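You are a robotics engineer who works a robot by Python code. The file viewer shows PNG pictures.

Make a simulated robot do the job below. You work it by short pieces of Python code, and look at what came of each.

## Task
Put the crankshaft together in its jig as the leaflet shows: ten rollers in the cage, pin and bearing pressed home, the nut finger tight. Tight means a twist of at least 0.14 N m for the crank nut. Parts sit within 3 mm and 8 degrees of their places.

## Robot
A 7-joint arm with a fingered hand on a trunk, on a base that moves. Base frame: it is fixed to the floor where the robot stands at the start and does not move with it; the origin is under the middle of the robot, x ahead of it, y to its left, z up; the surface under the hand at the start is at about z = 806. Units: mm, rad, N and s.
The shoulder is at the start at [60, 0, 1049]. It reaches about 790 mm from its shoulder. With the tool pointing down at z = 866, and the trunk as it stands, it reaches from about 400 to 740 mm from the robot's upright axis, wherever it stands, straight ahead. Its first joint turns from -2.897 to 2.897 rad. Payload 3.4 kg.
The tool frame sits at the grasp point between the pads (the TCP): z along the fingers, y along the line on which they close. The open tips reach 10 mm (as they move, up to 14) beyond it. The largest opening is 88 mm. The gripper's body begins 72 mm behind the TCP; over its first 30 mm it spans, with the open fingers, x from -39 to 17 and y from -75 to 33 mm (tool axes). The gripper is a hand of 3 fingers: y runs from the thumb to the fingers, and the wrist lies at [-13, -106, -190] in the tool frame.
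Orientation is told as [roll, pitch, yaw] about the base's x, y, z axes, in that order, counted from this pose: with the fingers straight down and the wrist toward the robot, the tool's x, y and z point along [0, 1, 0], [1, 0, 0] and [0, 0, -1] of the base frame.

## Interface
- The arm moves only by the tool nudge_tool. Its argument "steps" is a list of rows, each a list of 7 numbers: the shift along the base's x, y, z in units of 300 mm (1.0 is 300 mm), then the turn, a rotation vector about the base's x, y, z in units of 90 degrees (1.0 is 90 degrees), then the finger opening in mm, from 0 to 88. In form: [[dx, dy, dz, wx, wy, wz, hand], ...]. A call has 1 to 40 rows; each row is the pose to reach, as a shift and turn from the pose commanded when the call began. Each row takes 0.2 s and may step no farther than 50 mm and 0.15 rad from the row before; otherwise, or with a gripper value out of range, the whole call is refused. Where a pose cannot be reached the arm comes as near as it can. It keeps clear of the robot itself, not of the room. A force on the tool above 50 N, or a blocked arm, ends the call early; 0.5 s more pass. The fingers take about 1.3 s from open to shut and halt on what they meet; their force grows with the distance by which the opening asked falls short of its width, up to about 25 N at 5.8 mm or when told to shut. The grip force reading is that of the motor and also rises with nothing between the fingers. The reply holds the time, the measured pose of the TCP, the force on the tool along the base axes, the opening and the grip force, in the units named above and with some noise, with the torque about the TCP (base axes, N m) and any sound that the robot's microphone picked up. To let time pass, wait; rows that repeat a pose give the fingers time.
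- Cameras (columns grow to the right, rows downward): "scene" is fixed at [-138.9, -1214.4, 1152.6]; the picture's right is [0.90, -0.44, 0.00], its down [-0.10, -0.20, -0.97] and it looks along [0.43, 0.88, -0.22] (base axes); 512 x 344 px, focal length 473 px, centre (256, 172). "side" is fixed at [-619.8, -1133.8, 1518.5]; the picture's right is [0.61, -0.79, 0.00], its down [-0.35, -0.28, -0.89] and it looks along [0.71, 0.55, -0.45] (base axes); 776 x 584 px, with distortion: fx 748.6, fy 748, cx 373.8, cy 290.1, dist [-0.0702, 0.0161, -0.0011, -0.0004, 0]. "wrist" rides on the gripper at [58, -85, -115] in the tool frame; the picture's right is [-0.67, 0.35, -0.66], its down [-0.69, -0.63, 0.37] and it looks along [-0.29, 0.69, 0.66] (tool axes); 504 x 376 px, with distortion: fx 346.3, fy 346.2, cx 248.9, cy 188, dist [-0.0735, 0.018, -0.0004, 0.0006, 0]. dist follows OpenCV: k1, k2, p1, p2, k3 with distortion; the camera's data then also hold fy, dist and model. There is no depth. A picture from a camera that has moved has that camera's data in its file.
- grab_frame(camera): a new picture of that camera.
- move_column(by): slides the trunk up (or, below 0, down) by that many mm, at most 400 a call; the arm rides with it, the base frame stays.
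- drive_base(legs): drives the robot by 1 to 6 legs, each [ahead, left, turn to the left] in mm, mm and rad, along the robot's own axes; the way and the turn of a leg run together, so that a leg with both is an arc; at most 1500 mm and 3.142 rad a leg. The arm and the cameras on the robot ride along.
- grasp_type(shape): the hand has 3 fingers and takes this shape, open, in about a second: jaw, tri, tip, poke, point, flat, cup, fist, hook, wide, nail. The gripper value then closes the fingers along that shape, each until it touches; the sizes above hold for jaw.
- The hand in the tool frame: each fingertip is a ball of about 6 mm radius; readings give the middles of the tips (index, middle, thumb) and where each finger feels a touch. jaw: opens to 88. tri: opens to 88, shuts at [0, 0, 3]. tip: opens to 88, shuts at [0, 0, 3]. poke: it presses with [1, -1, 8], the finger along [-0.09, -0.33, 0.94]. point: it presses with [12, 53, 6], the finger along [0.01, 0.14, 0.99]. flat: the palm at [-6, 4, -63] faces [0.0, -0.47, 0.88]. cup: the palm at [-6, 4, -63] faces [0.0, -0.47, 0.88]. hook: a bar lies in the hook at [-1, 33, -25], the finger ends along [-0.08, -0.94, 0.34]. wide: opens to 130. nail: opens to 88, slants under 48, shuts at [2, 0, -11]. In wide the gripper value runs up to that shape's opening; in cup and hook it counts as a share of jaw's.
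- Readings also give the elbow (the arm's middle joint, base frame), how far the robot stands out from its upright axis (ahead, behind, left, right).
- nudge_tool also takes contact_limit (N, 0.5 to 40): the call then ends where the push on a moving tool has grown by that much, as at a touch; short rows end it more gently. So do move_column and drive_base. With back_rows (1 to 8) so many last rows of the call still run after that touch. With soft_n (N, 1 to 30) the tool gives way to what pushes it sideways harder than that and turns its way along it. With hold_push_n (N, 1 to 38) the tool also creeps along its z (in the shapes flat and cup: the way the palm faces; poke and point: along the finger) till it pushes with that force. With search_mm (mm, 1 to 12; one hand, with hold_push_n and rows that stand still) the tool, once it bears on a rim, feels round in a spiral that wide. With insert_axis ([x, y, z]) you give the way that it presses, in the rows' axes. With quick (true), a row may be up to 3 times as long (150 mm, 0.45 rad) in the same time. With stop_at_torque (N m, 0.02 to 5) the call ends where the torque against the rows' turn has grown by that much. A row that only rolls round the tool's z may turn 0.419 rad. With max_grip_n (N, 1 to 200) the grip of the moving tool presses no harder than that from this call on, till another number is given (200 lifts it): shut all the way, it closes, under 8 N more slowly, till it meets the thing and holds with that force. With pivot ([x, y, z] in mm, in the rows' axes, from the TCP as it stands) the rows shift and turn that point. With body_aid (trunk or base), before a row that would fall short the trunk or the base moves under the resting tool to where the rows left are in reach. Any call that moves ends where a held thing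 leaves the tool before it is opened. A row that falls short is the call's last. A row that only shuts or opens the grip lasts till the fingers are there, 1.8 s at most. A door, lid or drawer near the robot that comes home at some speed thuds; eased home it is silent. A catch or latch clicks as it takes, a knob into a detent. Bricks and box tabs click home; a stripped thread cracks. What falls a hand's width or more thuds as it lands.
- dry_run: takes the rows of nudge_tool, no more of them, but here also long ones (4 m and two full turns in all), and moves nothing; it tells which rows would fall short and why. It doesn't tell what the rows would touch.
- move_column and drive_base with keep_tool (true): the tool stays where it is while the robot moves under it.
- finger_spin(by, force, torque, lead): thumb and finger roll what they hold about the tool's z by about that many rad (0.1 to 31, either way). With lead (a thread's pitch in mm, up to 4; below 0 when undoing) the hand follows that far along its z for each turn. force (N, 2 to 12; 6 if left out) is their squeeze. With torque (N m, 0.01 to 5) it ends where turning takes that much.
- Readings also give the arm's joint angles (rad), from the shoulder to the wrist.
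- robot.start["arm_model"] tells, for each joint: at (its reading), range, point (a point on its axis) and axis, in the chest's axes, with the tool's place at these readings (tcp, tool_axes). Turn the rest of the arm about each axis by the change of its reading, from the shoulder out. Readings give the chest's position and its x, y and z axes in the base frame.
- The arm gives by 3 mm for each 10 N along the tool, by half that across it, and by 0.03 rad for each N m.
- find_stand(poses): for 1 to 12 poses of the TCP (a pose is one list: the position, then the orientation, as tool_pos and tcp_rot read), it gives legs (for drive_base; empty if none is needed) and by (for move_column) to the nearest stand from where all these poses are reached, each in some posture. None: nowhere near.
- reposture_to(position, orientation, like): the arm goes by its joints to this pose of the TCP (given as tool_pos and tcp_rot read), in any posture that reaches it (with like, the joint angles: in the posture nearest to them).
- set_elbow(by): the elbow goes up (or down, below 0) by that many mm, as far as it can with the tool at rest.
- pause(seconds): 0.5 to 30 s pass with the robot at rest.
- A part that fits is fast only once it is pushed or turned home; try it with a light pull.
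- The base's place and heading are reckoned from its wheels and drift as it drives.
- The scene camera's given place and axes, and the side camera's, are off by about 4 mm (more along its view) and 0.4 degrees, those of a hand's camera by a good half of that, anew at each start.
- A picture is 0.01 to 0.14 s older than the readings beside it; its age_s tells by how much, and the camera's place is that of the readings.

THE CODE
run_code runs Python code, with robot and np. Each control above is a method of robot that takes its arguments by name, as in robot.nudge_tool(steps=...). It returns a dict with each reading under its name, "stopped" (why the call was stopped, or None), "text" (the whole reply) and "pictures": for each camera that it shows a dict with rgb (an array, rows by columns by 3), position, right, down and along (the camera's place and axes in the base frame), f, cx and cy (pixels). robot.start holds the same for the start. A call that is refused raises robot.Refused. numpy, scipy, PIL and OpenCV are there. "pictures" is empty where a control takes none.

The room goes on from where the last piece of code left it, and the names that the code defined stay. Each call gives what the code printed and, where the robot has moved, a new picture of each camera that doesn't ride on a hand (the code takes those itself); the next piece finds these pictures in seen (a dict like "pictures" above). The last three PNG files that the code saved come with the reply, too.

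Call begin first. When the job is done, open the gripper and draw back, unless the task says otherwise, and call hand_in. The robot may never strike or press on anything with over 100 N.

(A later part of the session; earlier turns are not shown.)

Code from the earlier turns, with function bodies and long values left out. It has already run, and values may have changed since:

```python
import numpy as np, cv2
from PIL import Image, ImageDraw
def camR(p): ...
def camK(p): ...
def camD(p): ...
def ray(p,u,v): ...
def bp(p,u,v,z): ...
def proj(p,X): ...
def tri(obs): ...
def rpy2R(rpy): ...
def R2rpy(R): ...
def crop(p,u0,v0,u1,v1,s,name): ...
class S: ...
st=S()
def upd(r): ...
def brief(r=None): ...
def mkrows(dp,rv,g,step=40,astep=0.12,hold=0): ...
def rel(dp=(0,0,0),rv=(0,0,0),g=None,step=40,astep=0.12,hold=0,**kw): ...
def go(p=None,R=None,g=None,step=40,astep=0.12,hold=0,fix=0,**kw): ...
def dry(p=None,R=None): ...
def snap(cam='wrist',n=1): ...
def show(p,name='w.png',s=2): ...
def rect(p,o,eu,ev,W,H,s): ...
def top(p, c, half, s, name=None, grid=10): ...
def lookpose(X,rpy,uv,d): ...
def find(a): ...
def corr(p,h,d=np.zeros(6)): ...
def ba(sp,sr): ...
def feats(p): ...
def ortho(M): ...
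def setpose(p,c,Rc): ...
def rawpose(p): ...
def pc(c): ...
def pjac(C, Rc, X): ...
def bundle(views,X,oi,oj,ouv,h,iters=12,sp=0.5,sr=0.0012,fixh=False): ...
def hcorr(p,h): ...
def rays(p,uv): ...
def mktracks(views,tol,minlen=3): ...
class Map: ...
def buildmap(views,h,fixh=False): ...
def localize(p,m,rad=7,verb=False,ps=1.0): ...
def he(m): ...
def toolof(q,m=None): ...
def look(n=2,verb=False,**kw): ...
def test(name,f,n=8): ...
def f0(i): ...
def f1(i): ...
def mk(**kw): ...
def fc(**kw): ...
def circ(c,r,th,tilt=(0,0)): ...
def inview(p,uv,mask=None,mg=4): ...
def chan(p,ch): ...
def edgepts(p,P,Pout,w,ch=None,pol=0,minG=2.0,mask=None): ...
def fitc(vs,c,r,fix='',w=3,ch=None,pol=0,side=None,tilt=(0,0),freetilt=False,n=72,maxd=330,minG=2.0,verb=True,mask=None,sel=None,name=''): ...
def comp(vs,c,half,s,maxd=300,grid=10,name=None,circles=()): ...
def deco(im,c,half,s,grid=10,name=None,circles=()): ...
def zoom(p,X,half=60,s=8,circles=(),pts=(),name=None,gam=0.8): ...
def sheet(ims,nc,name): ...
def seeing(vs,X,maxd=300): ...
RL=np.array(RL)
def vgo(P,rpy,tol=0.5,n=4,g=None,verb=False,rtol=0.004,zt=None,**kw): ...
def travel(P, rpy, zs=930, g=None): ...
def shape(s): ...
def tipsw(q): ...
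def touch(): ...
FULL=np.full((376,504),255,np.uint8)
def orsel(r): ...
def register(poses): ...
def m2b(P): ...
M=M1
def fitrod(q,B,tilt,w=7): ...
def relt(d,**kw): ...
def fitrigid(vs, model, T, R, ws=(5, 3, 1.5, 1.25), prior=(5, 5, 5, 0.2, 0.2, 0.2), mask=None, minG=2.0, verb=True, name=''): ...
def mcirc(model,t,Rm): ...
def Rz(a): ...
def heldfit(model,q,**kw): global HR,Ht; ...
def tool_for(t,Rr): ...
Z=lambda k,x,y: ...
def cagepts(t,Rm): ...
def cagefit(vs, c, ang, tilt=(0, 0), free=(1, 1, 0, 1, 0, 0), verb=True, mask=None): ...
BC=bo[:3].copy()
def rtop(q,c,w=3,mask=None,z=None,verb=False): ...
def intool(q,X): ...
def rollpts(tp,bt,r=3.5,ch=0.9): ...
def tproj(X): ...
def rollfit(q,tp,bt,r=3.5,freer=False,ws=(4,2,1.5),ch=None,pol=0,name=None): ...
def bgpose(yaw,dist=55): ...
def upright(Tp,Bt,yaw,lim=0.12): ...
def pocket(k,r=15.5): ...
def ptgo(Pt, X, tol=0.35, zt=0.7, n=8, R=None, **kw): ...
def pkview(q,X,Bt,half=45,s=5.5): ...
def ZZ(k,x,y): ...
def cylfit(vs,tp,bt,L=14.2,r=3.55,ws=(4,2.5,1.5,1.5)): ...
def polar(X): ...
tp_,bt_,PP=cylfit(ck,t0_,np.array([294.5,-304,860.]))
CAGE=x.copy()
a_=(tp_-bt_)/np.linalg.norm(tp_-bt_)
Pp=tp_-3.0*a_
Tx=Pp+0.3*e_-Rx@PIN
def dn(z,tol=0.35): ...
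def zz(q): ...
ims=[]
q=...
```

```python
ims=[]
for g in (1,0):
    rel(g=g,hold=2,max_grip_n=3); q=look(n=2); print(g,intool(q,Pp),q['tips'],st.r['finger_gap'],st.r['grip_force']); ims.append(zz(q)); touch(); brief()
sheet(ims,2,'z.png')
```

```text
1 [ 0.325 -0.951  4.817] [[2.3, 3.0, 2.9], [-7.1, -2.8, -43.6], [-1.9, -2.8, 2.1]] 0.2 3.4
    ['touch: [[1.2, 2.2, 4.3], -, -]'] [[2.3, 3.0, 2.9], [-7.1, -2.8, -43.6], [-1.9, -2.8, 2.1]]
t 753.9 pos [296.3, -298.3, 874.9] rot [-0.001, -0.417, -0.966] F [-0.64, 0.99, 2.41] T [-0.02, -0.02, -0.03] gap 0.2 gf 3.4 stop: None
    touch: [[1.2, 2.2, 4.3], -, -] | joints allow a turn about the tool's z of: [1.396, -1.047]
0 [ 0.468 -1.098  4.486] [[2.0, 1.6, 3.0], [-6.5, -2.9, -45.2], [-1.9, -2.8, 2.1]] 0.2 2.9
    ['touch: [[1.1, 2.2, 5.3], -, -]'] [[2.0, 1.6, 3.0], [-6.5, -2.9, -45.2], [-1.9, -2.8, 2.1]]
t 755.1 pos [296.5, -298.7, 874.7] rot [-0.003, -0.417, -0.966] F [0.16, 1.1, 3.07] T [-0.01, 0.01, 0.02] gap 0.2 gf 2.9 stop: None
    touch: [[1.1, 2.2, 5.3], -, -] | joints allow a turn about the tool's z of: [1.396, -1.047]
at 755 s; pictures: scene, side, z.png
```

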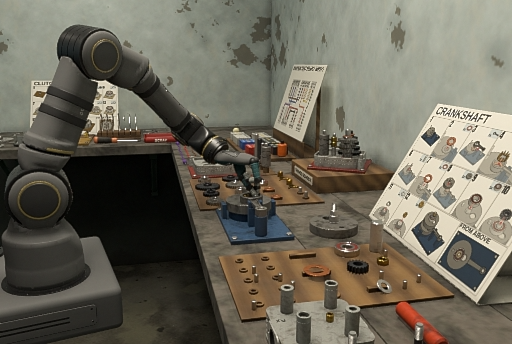

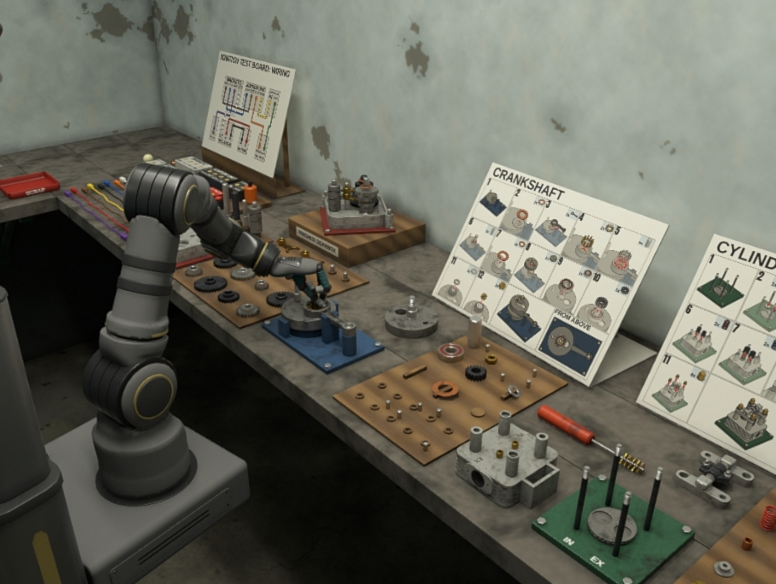

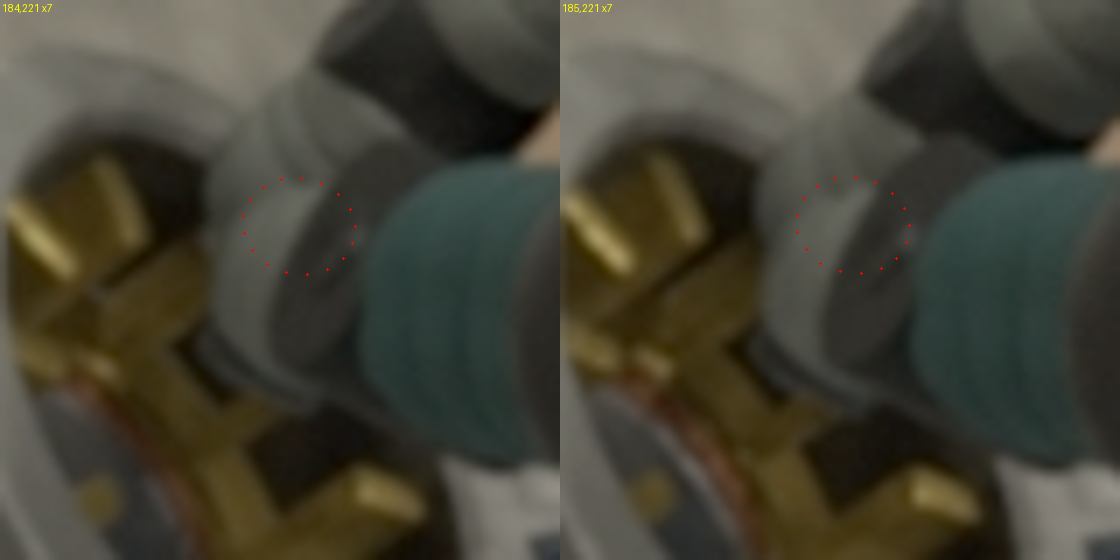

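```python
ims=[]
C0=np.array([292,-298,862.])
for dz in (3,5,10):
    rel([0,0,dz],hold=2,step=2); q=look(n=2); print(q['P'],q['tips'],st.r['finger_gap'],st.r['grip_force'],st.r.get('mean force')); ims.append(zoom(q,C0,50,6,gam=0.7)); touch()
sheet(ims,3,'z.png')
```

```text
[ 297.426 -298.22   877.129] [[2.0, 1.6, 3.0], [-6.0, -2.6, -41.7], [-2.0, -4.4, 2.8]] 0.2 2.1 [-0.06, 0.13, -0.09]
    [] [[2.0, 1.6, 3.0], [-6.0, -2.6, -41.7], [-2.0, -4.4, 2.8]]
[ 297.645 -298.237  882.303] [[2.9, 1.1, 3.0], [-6.1, -2.7, -39.9], [-2.0, -4.4, 3.0]] 0.2 3.1 [-0.31, -0.4, 0.21]
    [] [[2.9, 1.1, 3.0], [-6.1, -2.7, -39.9], [-2.0, -4.4, 3.0]]
[ 296.411 -298.245  890.619] [[2.9, 1.1, 3.0], [-6.1, -2.7, -39.9], [-2.0, -4.4, 3.0]] 0.2 3.6 [0.45, -0.11, 0.01]
    [] [[2.9, 1.1, 3.0], [-6.1, -2.7, -39.9], [-2.0, -4.4, 3.0]]
at 761 s; pictures: scene, side, z.png
```

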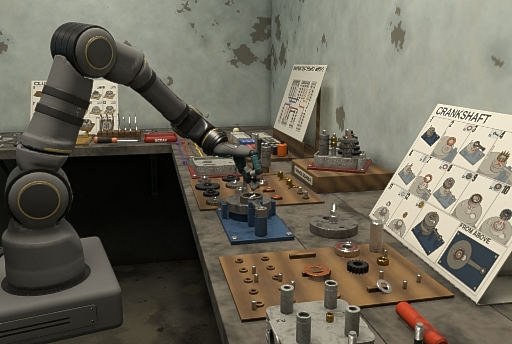

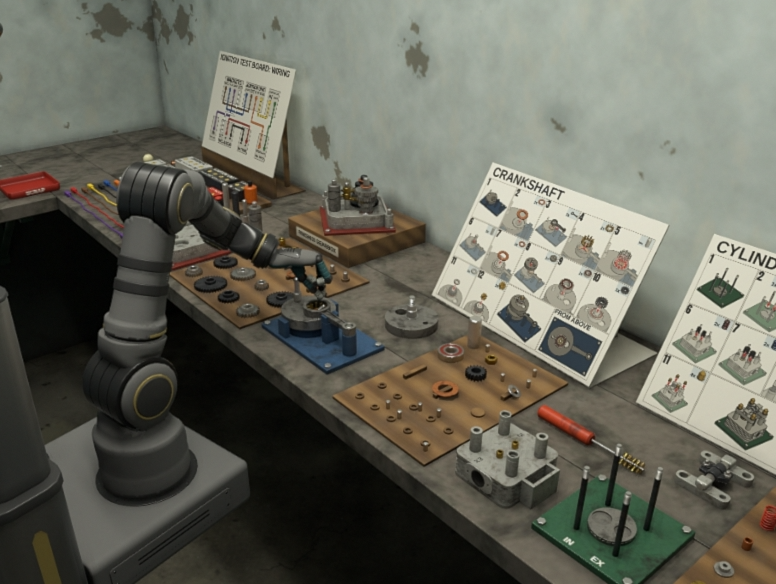

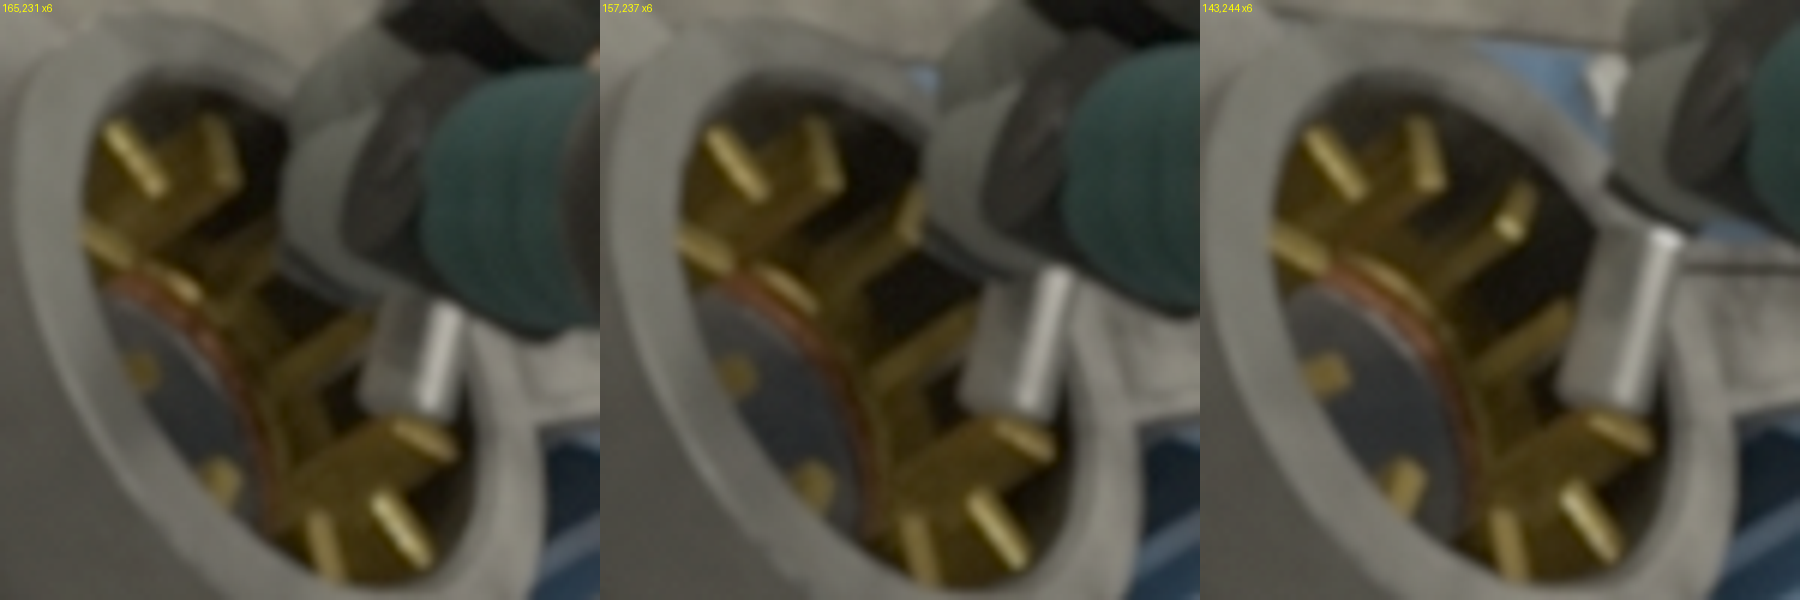

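```python
rel([0,0,15],hold=1,step=8); rel(g=60,hold=1)
vs=[]
C0=np.array([289,-295,862.])
for rpy,uv,d in (([0,-0.419,-0.964],(130,200),150),([0.3,-0.3,-0.9],(130,200),150),([0.0,0,-0.2],(130,200),155),([0.35,0.1,-1.5],(130,200),150)):
    P=lookpose(C0,rpy,uv,d); print(P.round(1),dry(P,rpy)[:80])
```

```text
[ 250.7 -322.9  877.3] every row is in reach
fingertips at the last pose, as now bent (base frame): [[2
[ 254.9 -331.2  863.1] every row is in reach
fingertips at the last pose, as now bent (base frame): [[2
[ 284.1 -341.9  879.8] every row is in reach
fingertips at the last pose, as now bent (base frame): [[3
[ 240.5 -305.3  857.8] every row is in reach
fingertips at the last pose, as now bent (base frame): [[2
at 765 s; pictures: scene, side
```

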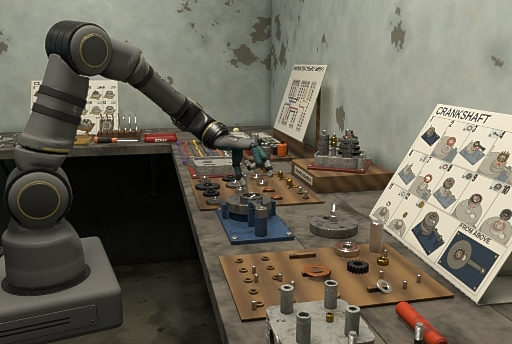

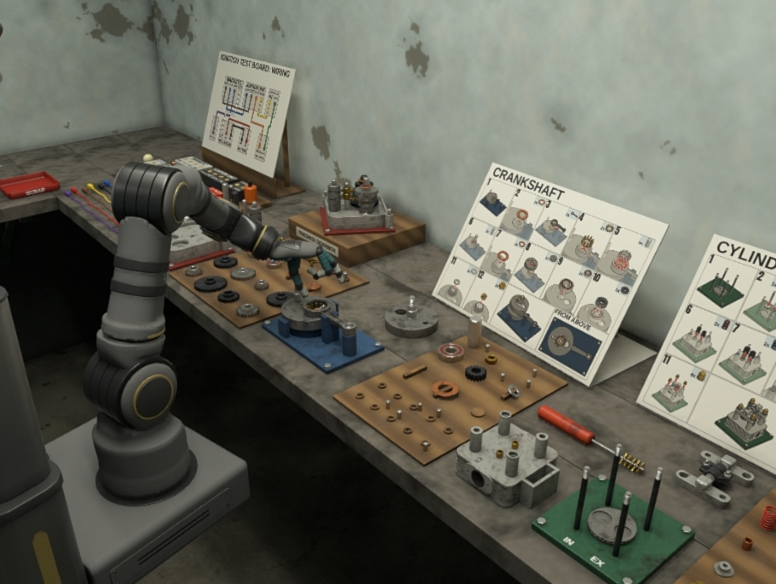

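```python
def view(P,rpy,n=2,g=None):
    tx=dry(P,rpy)
    if not tx.startswith('every'): print('skip',P,tx[:100]); return None
    go(P,rpy,hold=1,step=25,astep=0.09,g=g); return look(n=n)
def camover(X,rpy,z,off):
    # TCP such that the camera stands at X+off (xy), TCP height z
    R=rpy2R(rpy); t,_=he(M); c=R@t; return np.array([X[0]+off[0]-c[0],X[1]+off[1]-c[1],z])
rel([0,0,12],hold=0,g=30)
vs=[]
for P,rpy in (([290,-300,915],[0,-0.3,-0.964]),([300,-325,912],[0,0,-0.9]),([310,-300,912],[-0.2,0.1,-1.4]),([320,-325,912],[0,0.1,-0.2]),([325,-300,912],[-0.2,0.2,0.3])):
    q=view(P,rpy)
    if q: vs.append(q); print(q['n'],np.array(q['position']).round(0),proj(q,C0).round(0))
sheet([zoom(q,C0,50,6,gam=0.7) for q in vs],3,'z.png')
```

```text
227 [ 276. -171.  998.] [[155. 309.]]
221 [ 296. -223. 1025.] [[130. 317.]]
27 [ 378. -216. 1017.] [[183. 296.]]
177 [ 261. -254. 1031.] [[100. 298.]]
87 [ 245. -240. 1024.] [[106. 286.]]
at 776 s; pictures: scene, side, z.png
```

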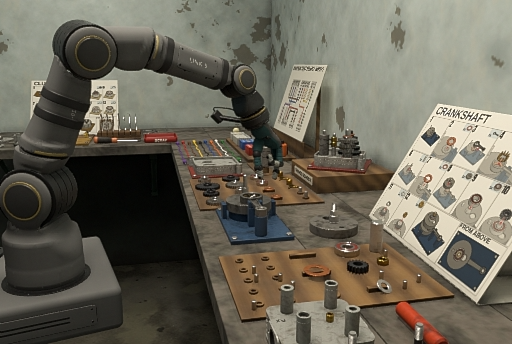

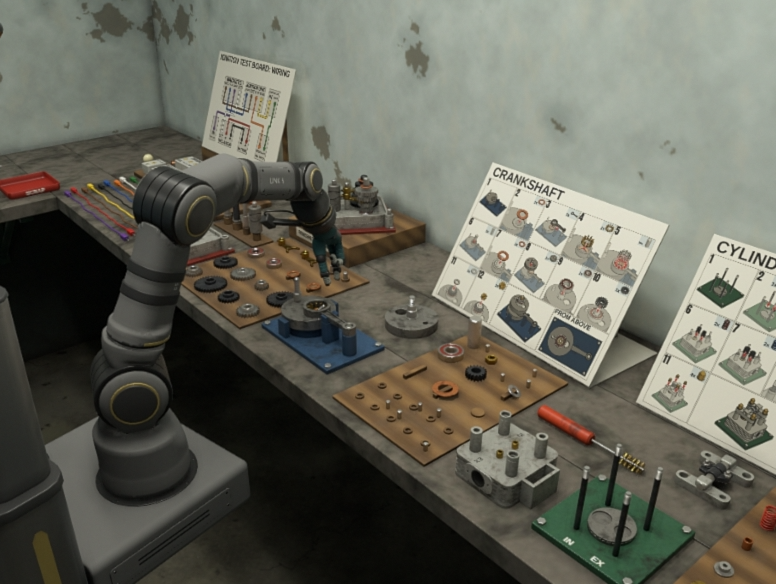

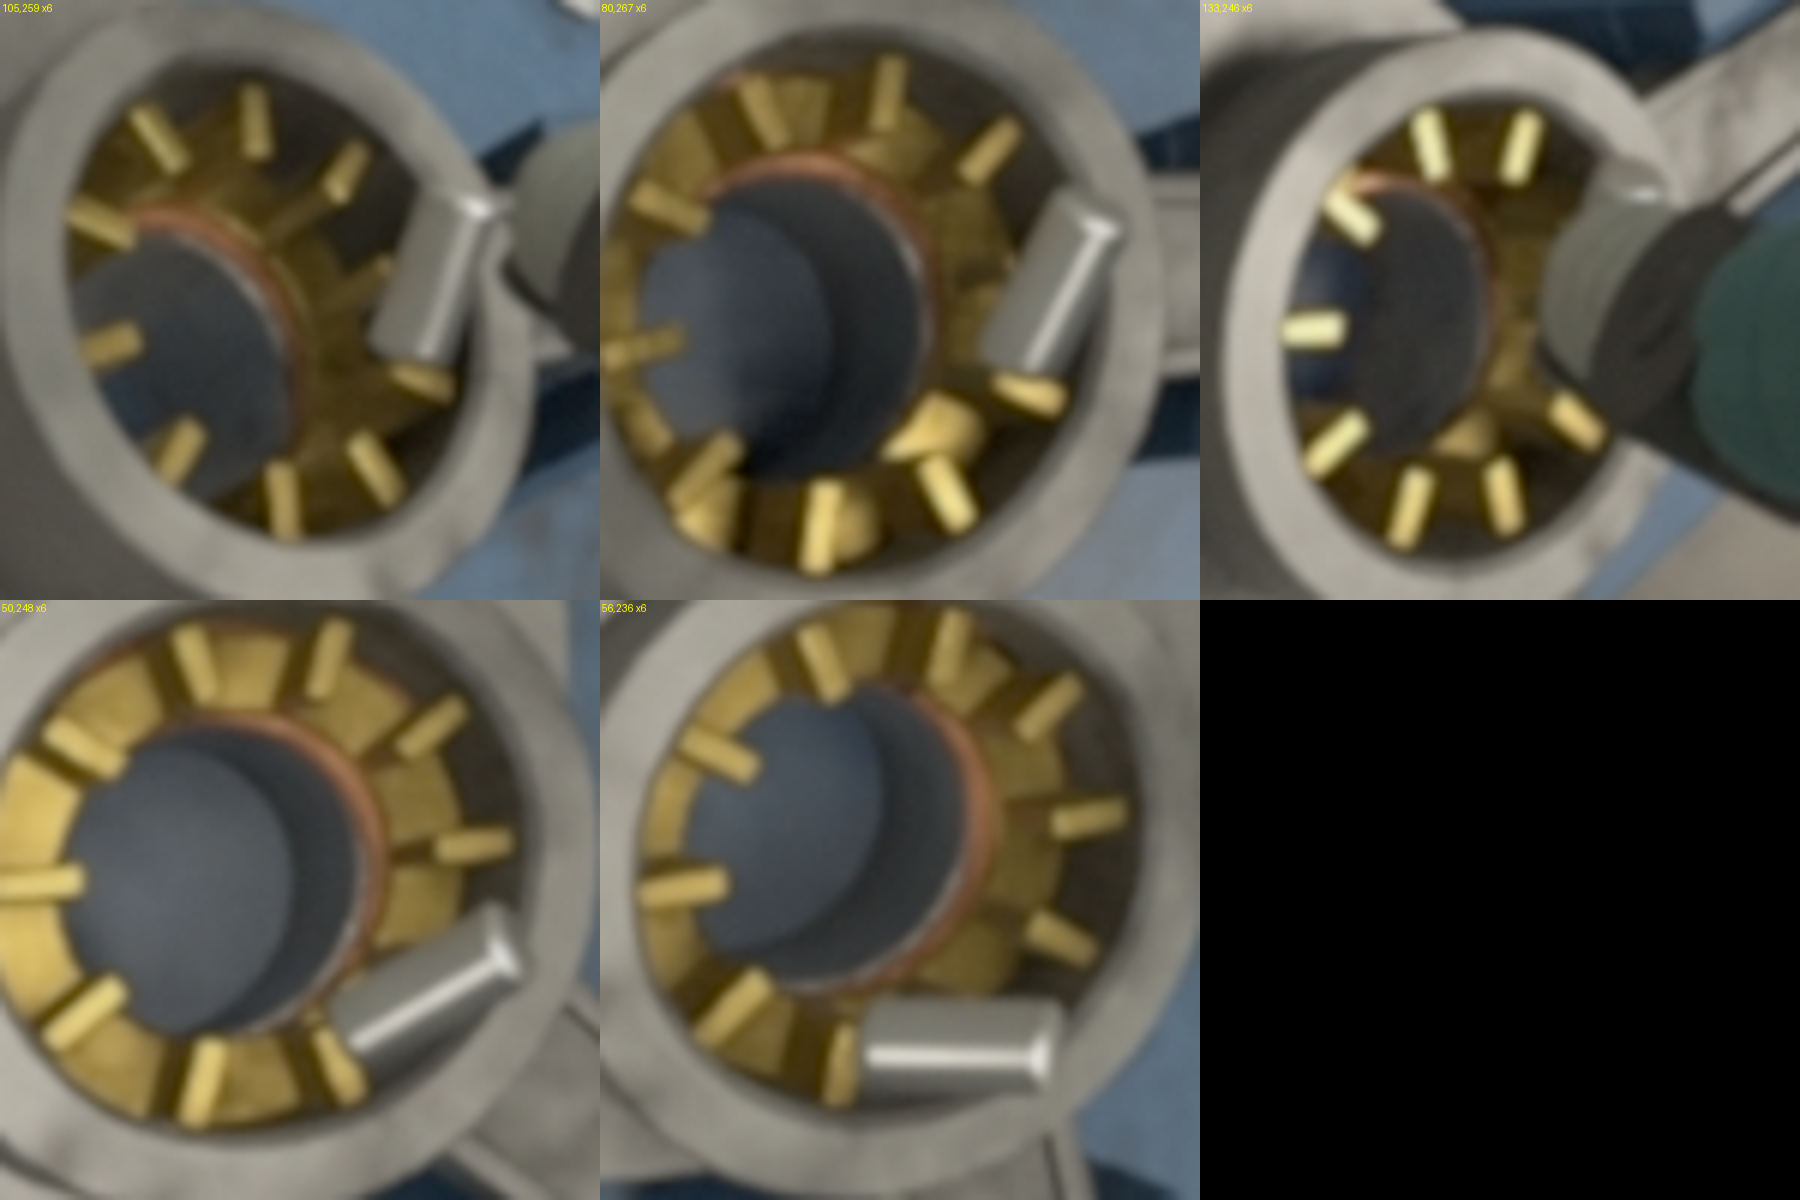

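```python
gv=[vs[0],vs[1],vs[3],vs[4]]
def px(i,u,v,off,s=6): # sheet pixel -> picture
    return vs[i],off[0]+(u%600)/s-.5,off[1]+(v%600)/s-.5
offs=[(105,259),(80,267),(133,246),(50,248),(56,236)]
A,e=tri([px(0,465,205,offs[0]),px(1,1088,215,offs[1]),px(3,503,940,offs[3]),px(4,1050,1045,offs[4])]); print(A,e)
B,e=tri([px(0,410,345,offs[0]),px(1,1020,360,offs[1]),px(3,350,1030,offs[3]),px(4,865,1045,offs[4])]); print(B,e)
tp_,bt_,cp=cylfit(gv,A,B,ws=(3,2,1.5,1.5)); print(tp_,bt_)
x=cagefit(gv,CAGE[:3],CAGE[3],mask=FULL); x=cagefit(gv,x[:3],x[3],free=(1,1,1,1,1,1),mask=FULL)
b=fitc(gv,BC.copy() if len(BC)==3 else [BC[0],BC[1],865.7],25.2,fix='z',mask=FULL,side='far',name='outer')
def dots(q,X,half,s,P,gam=0.7,col=(255,0,0)):
    im=zoom(q,X,half,s,gam=gam); uv=proj(q,X)[0]; u0=int(round(uv[0]))-half; v0=int(round(uv[1]))-half; d=ImageDraw.Draw(im)
    for p_ in proj(q,P): a,b=(p_+.5-[u0,v0])*s; d.ellipse([a-1,b-1,a+1,b+1],fill=col)
    return im
def hullpts(q,P): return P[cv2.convexHull(proj(q,P).astype(np.float32),returnPoints=False)[:,0]]
sheet([dots(q,C0,50,7,np.vstack([hullpts(q,cp),cagepts(x[:3],Rz(x[3]))])) for q in gv],2,'z.png')
```

```text
[ 290.855 -307.965  870.31 ] [array([-0.3, -0.7]), array([0.6, 0.1]), array([0. , 0.4]), array([-0.6, -0.5])]
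[ 281.785 -302.536  862.839] [array([0.1, 1. ]), array([-0.3,  0.2]), array([0.3, 0.3]), array([ 1.2, -0.6])]
cyl centre [ 286.64 -306.18  865.64] axis [ 0.717 -0.49   0.495] tilt 60.3 n 305 med 0.31
[ 291.735 -309.658  869.153] [ 281.554 -302.693  862.118]
cage c [ 288.57 -288.51  850.2 ] pocket angle -32.6 tilt [0. 0.] score 16.6
cage c [ 286.83 -290.44  846.16] pocket angle -35.4 tilt [-0.047  0.213] score 21.1
outer c [ 290.52 -290.6   865.74] r 25.54  views 4 n 128 med 0.32
at 776 s; pictures: z.png
```

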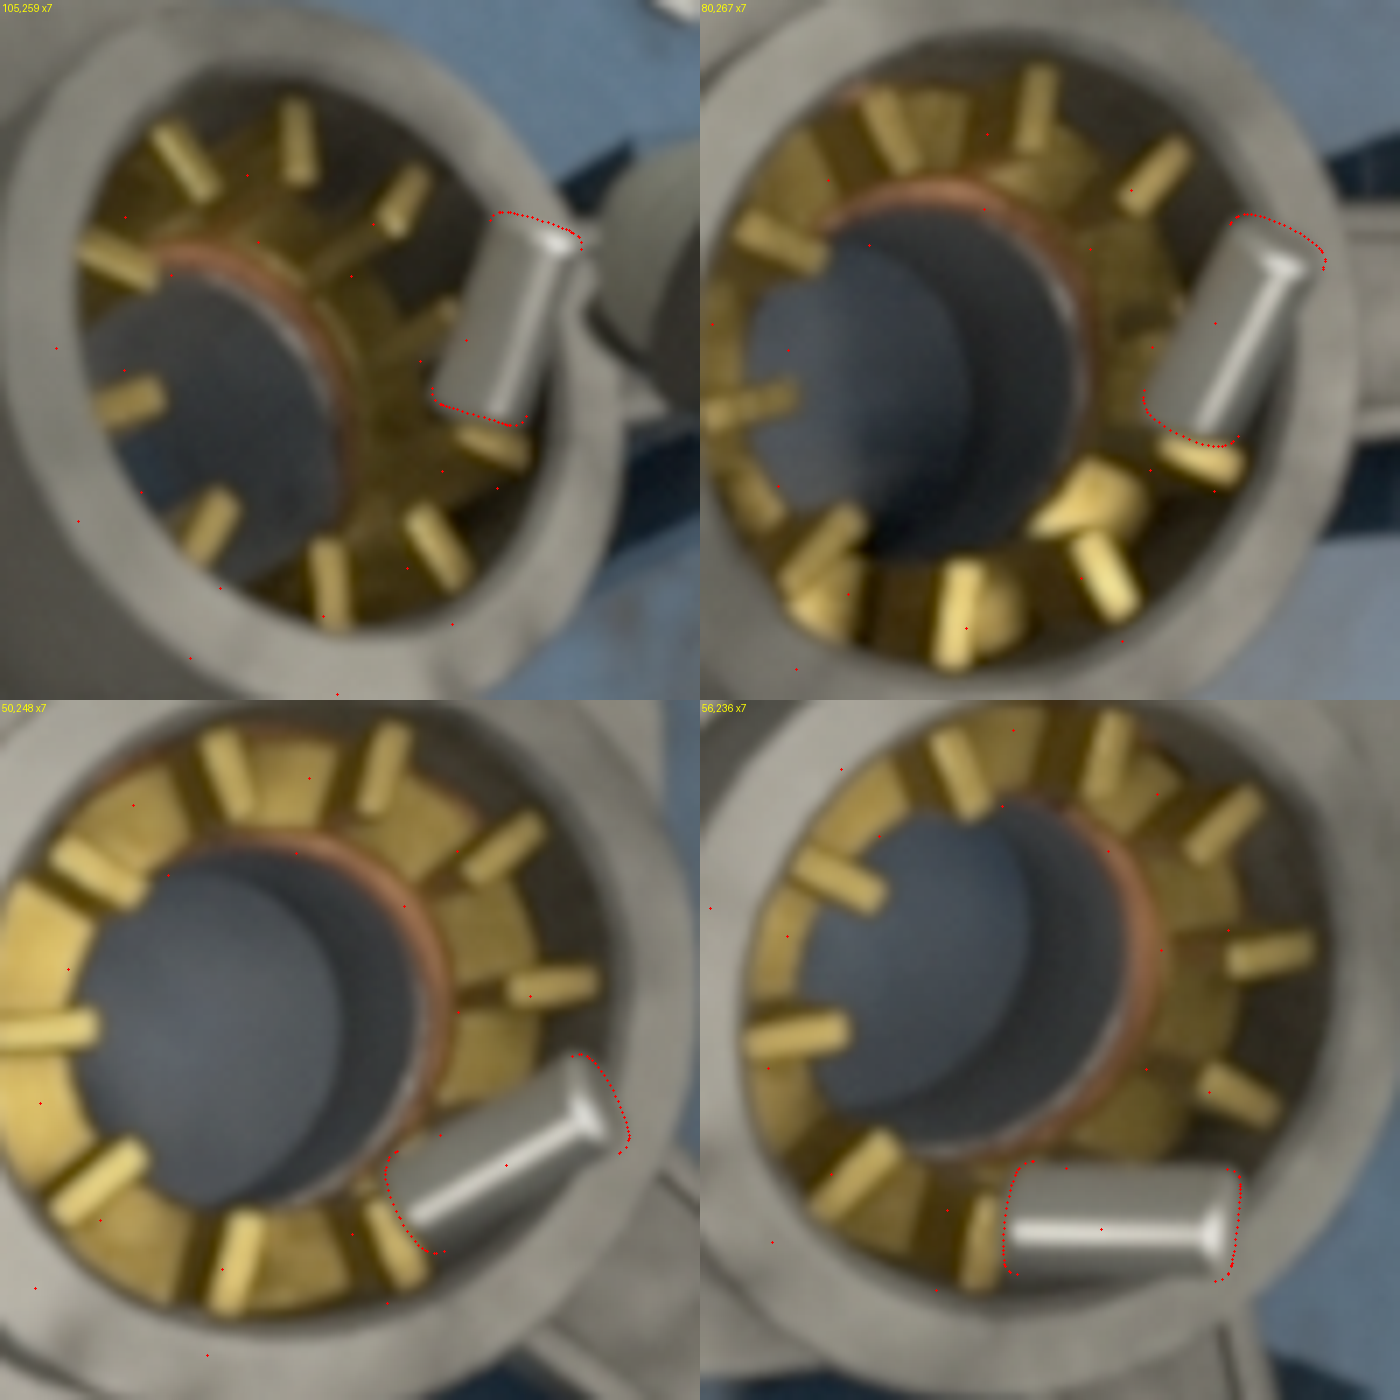

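```python
for q in gv: q['mask']=FULL
c=np.array([289.66,-290.12,862.1])
ims=[comp([q],c,30,14,grid=5,circles=[(c,12.3)]) for q in gv]
sheet(ims,2,'z.png')
b=fitc(gv,[290,-290,865.7],25.2,fix='z',mask=FULL,name='outer'); b2=fitc(gv,[290,-290,865.7],20.,fix='z',mask=FULL,name='inner',pol=1)
print(cagepts(np.zeros(3),np.eye(3)).round(1))
```

```text
outer c [ 290.54 -290.85  865.7 ] r 25.31  views 4 n 275 med 0.35
inner c [ 290.03 -290.33  865.7 ] r 19.95  views 4 n 242 med 0.52
Traceback (most recent call last):
  File "code106", line 6, in <module>
    print(cagepts(np.zeros(3),np.eye(3)).round(1))
          ^^^^^^^^^^^^^^^^^^^^^^^^^^^^^^^^^^^^
AttributeError: 'list' object has no attribute 'round'. Did you mean: 'count'?
at 776 s; pictures: z.png
```

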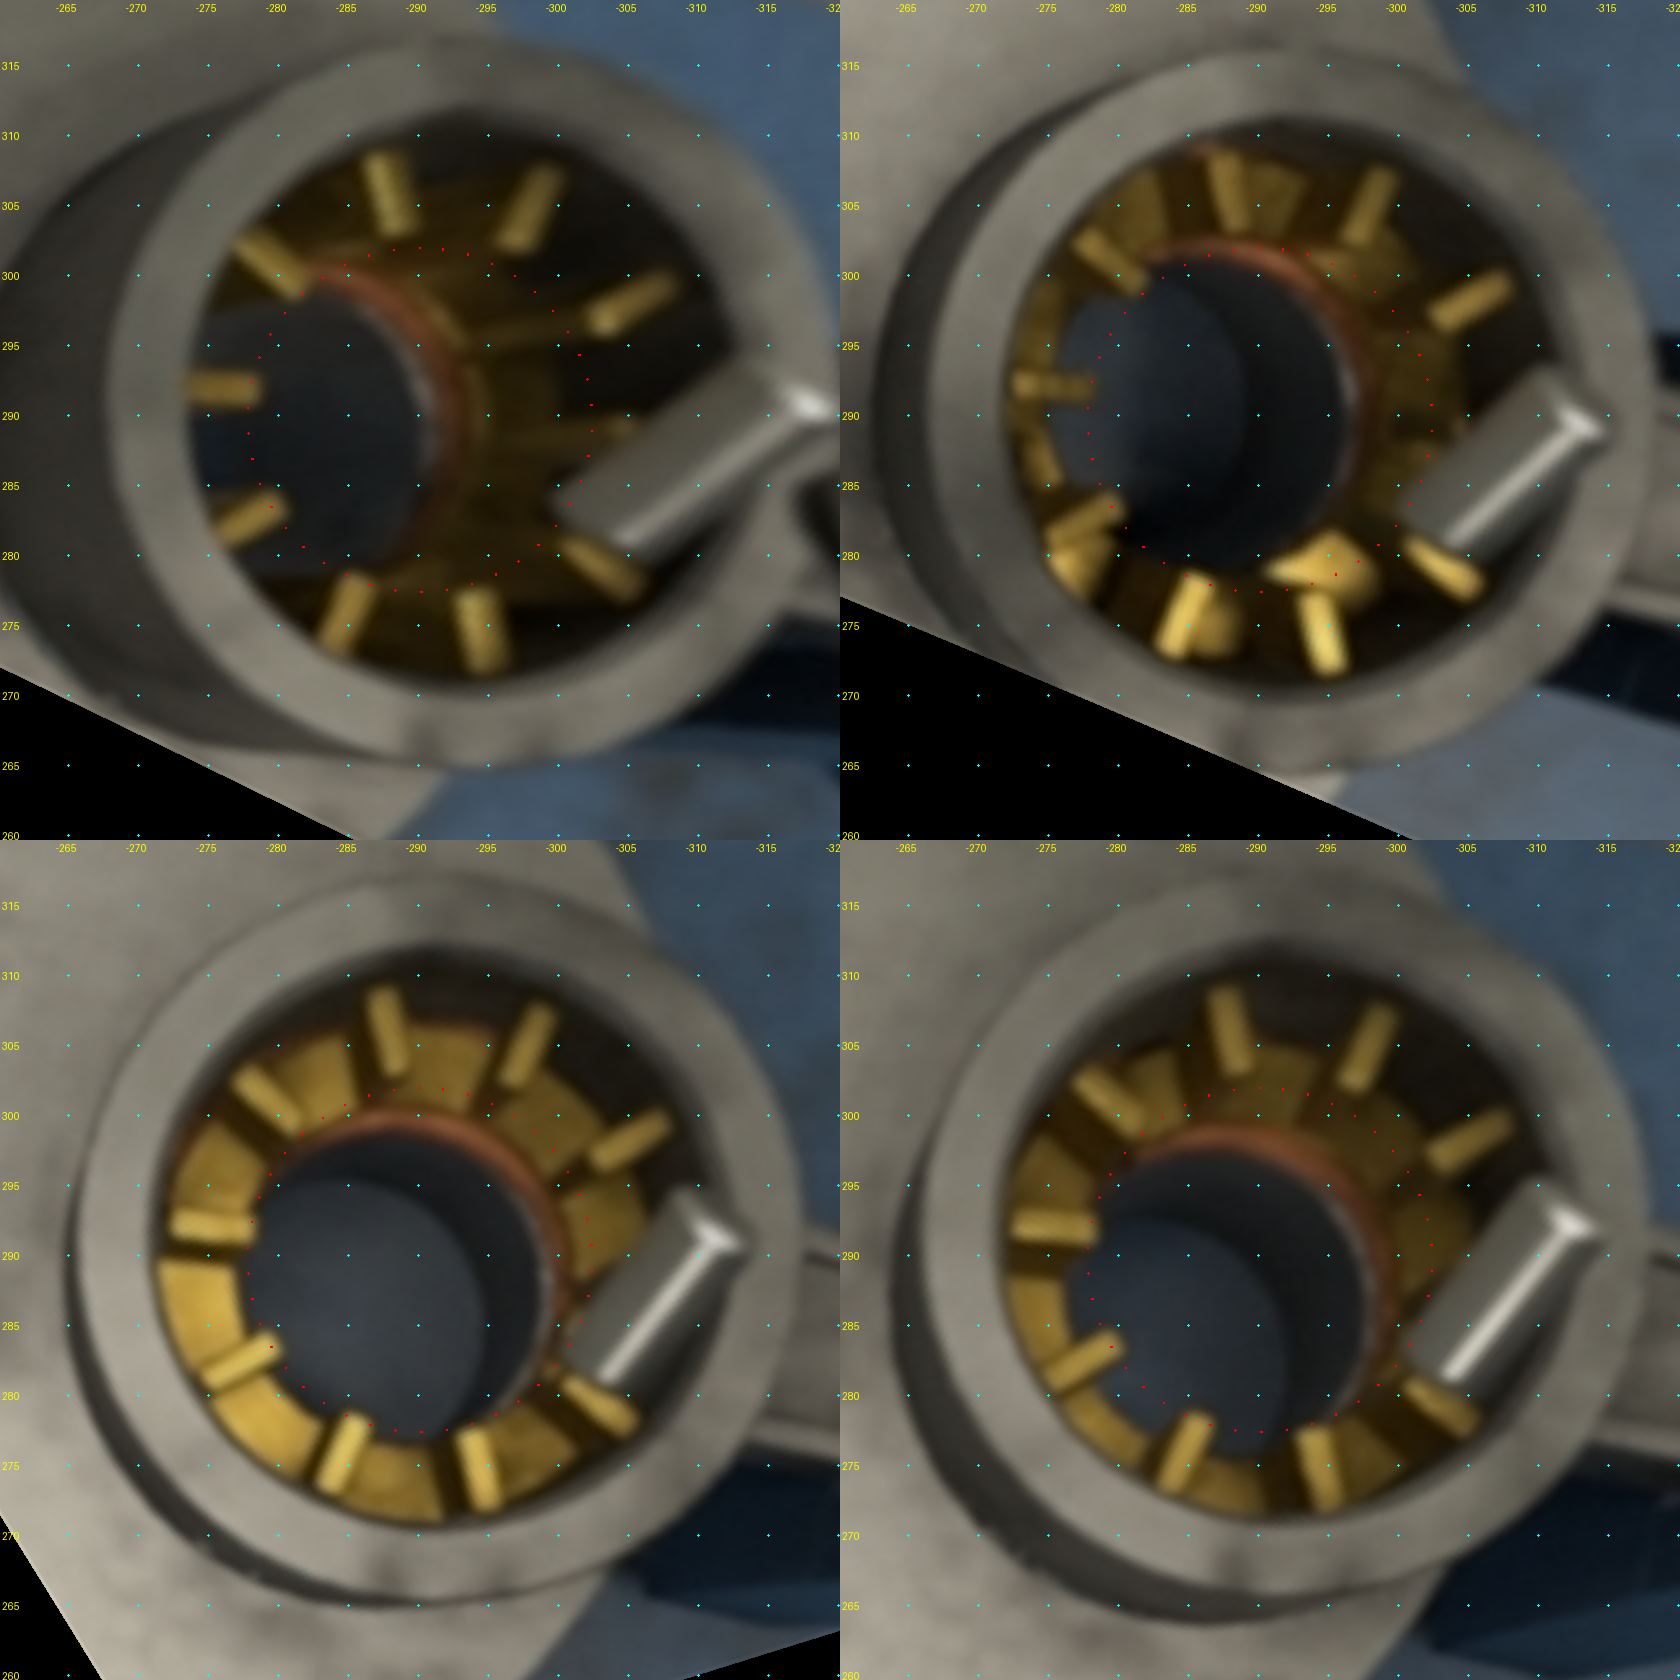

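```python
BC=np.array([290.5,-290.85,865.7])
best=None
for a in np.radians([-42,-44,-40]):
    x=cagefit(gv,np.array([290.3,-291.3,850.2]),a,mask=FULL)
CAGE=x[:4].copy(); print(CAGE); print(np.round(RL,1))
travel([340,-520,930],[0,0,-0.3])
ims=[]
for s in ('tri','jaw'):
    shape(s)
    for g in (20,14,10,7,4):
        rel(g=g,hold=3,max_grip_n=3); q=look(n=1); print(s,g,q['tips'],st.r['finger_gap'],st.r['grip_force'])
        if g in (14,7,4): ims.append(zoom(q,q['P'],45,6,gam=0.7))
    rel(g=20,hold=1)
sheet(ims,3,'z.png')
```

```text
cage c [ 290.16 -291.25  850.2 ] pocket angle -42.6 tilt [0. 0.] score 44.2
cage c [ 290.17 -291.26  850.2 ] pocket angle -42.6 tilt [0. 0.] score 44.2
cage c [ 290.16 -291.26  850.2 ] pocket angle -42.6 tilt [0. 0.] score 44.2
[ 290.162 -291.256  850.2     -0.743]
[[ 179.6 -541.   818.2]
 [ 169.5 -571.2  817.8]
 [ 206.1 -585.4  817.9]
 [ 210.9 -618.3  818.3]
 [ 128.4 -649.2  820.6]
 [ 301.4 -655.8  818.6]
 [ 362.6 -647.3  818.7]
 [ 372.2 -691.7  818.5]
 [ 408.2 -684.2  818.8]
 [ 429.9 -578.4  818.9]]
tri 20 [[7.3, 15.4, 3.6], [-6.7, 15.9, 2.9], [-0.5, -16.0, 1.8]] 22.5 0.1
tri 14 [[7.0, 12.8, 3.2], [-7.3, 12.3, 3.7], [0.2, -14.5, 2.2]] 16.7 0.0
tri 10 [[6.8, 12.0, 2.9], [-6.9, 10.6, 3.0], [-0.3, -8.8, 2.1]] 11.3 0.0
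tri 7 [[6.7, 9.8, 4.6], [-6.6, 9.2, 3.7], [-0.1, -10.3, 3.2]] 5.4 0.1
tri 4 [[6.9, 6.8, 2.8], [-6.2, 8.1, 3.6], [0.2, -8.8, 3.3]] 3.8 0.1
jaw 20 [[5.0, 16.5, 3.9], [-9.0, 15.4, 2.6], [0.4, -17.2, 2.6]] 20.7 0.1
jaw 14 [[5.0, 13.0, 3.5], [-8.7, 13.4, 2.7], [-0.4, -14.4, 2.3]] 14.8 0.1
jaw 10 [[4.3, 11.3, 3.4], [-8.5, 11.2, 3.4], [0.5, -12.0, 1.8]] 10.6 0.1
jaw 7 [[5.1, 9.3, 4.0], [-9.0, 9.4, 3.6], [0.3, -9.1, 1.9]] 6.1 0.0
jaw 4 [[5.0, 8.0, 3.7], [-9.0, 8.5, 2.8], [0.0, -8.4, 2.9]] 3.9 0.1
at 799 s; pictures: scene, side, z.png
```

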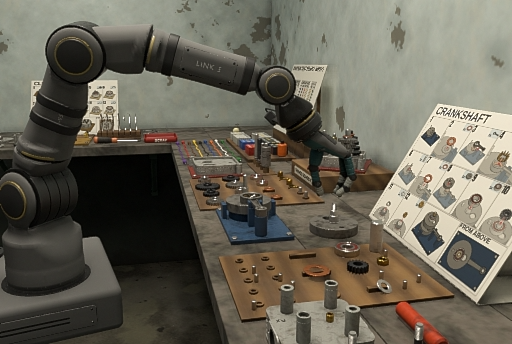

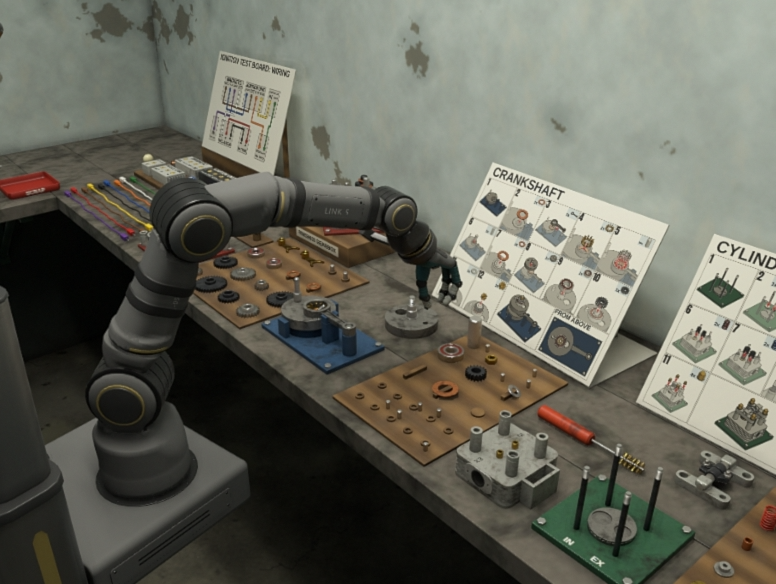

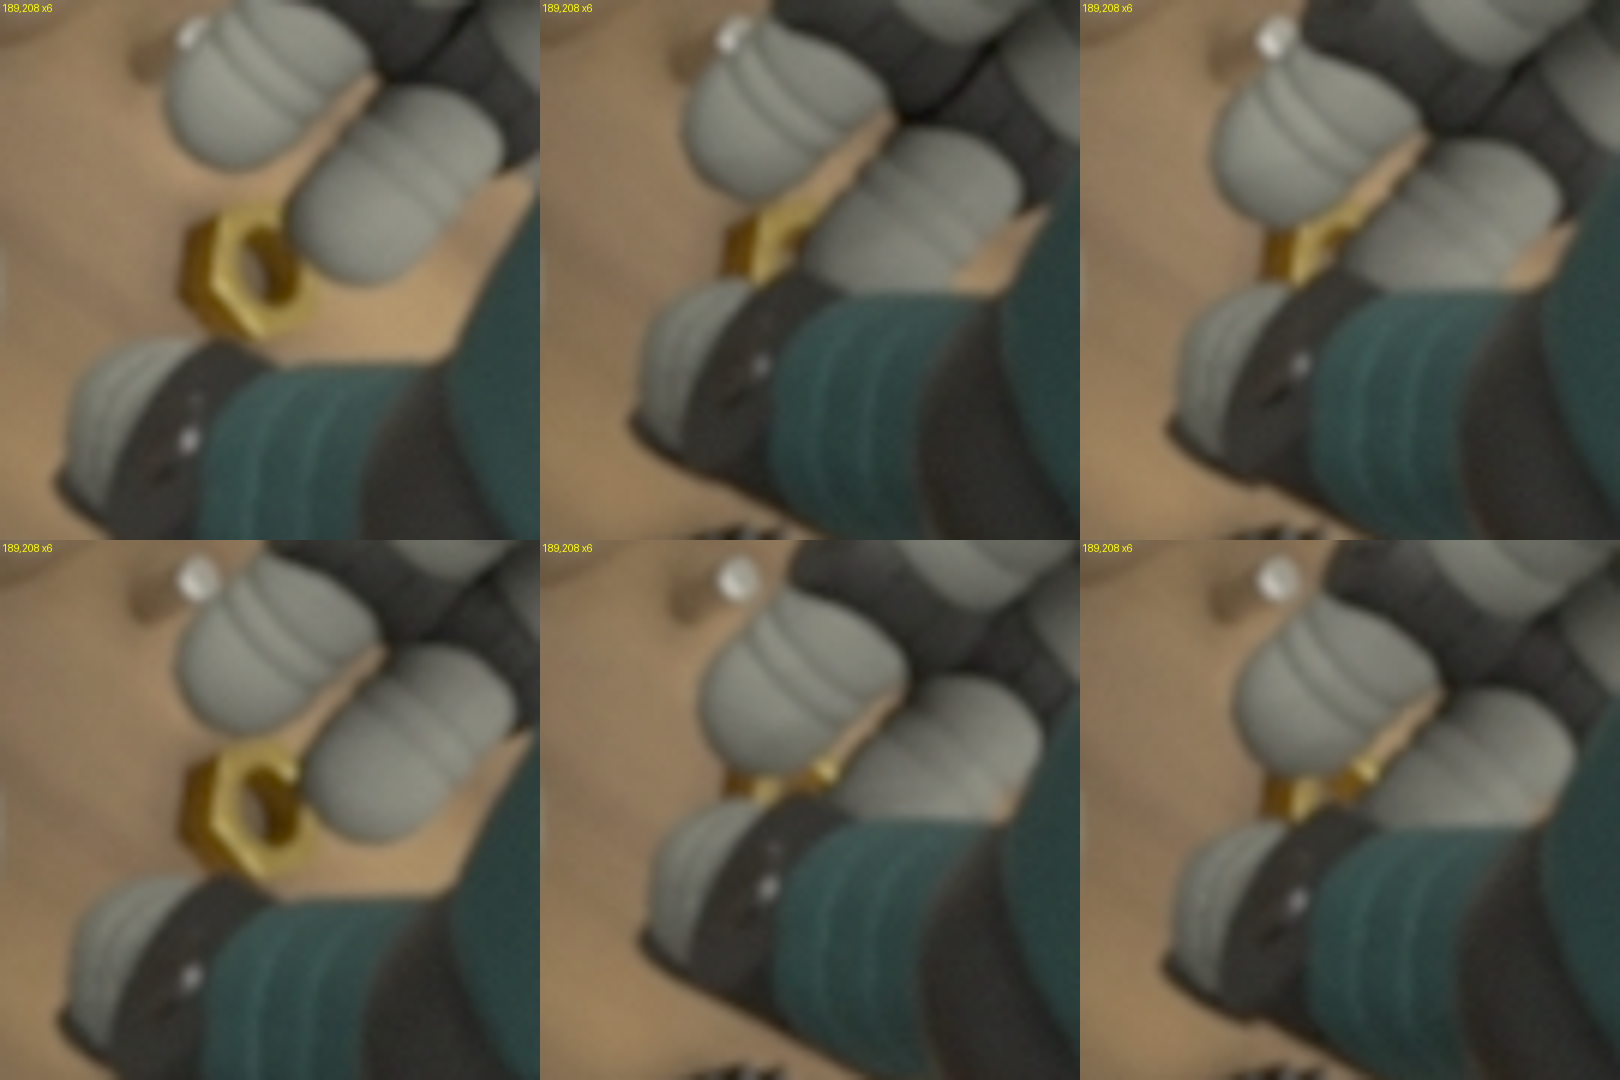

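```python
shape('tri'); rel(g=16,hold=2)
YAW=-0.5; Rv=rpy2R([0,0,YAW])
X=RL[6].copy(); X[2]=818.4
PT=np.array([0.2,1.9,1.6])   # roller top centre in the tool frame
travel(X-Rv@PT+[0,0,30],[0,0,YAW],zs=900,g=16)
q=vgo(X-Rv@PT+[0,0,30],[0,0,YAW],tol=1)
ims=[];E=[]
for z in (30,20,8):
    q,e,s=ptgo(PT,X+[0,0,z],tol=0.6,n=3); q=look(n=2); c=rtop(q,X,w=4,z=818.4,verb=True); ims.append(zoom(q,X,40,7,circles=[(c,3.0)],gam=0.7)); print(intool(q,c))
sheet(ims,3,'z.png')
```

```text
at [ 360.98 -646.12  848.86] rpy [-0.004 -0.001 -0.497] err [-0.17 -0.46  1.14] n 62 sd [0.06 0.06 0.16]
top c [ 362.81 -647.22  818.4 ] r 3.0  views 1 n 32 med 0.46
[ 0.536  2.404 32.247]
top c [ 363.02 -647.32  818.4 ] r 3.0  views 1 n 27 med 0.26
[-0.37   2.887 21.536]
top c [ 362.9  -647.43  818.4 ] r 3.0  views 1 n 32 med 0.2
[0.215 1.896 9.344]
at 810 s; pictures: scene, side, z.png
```

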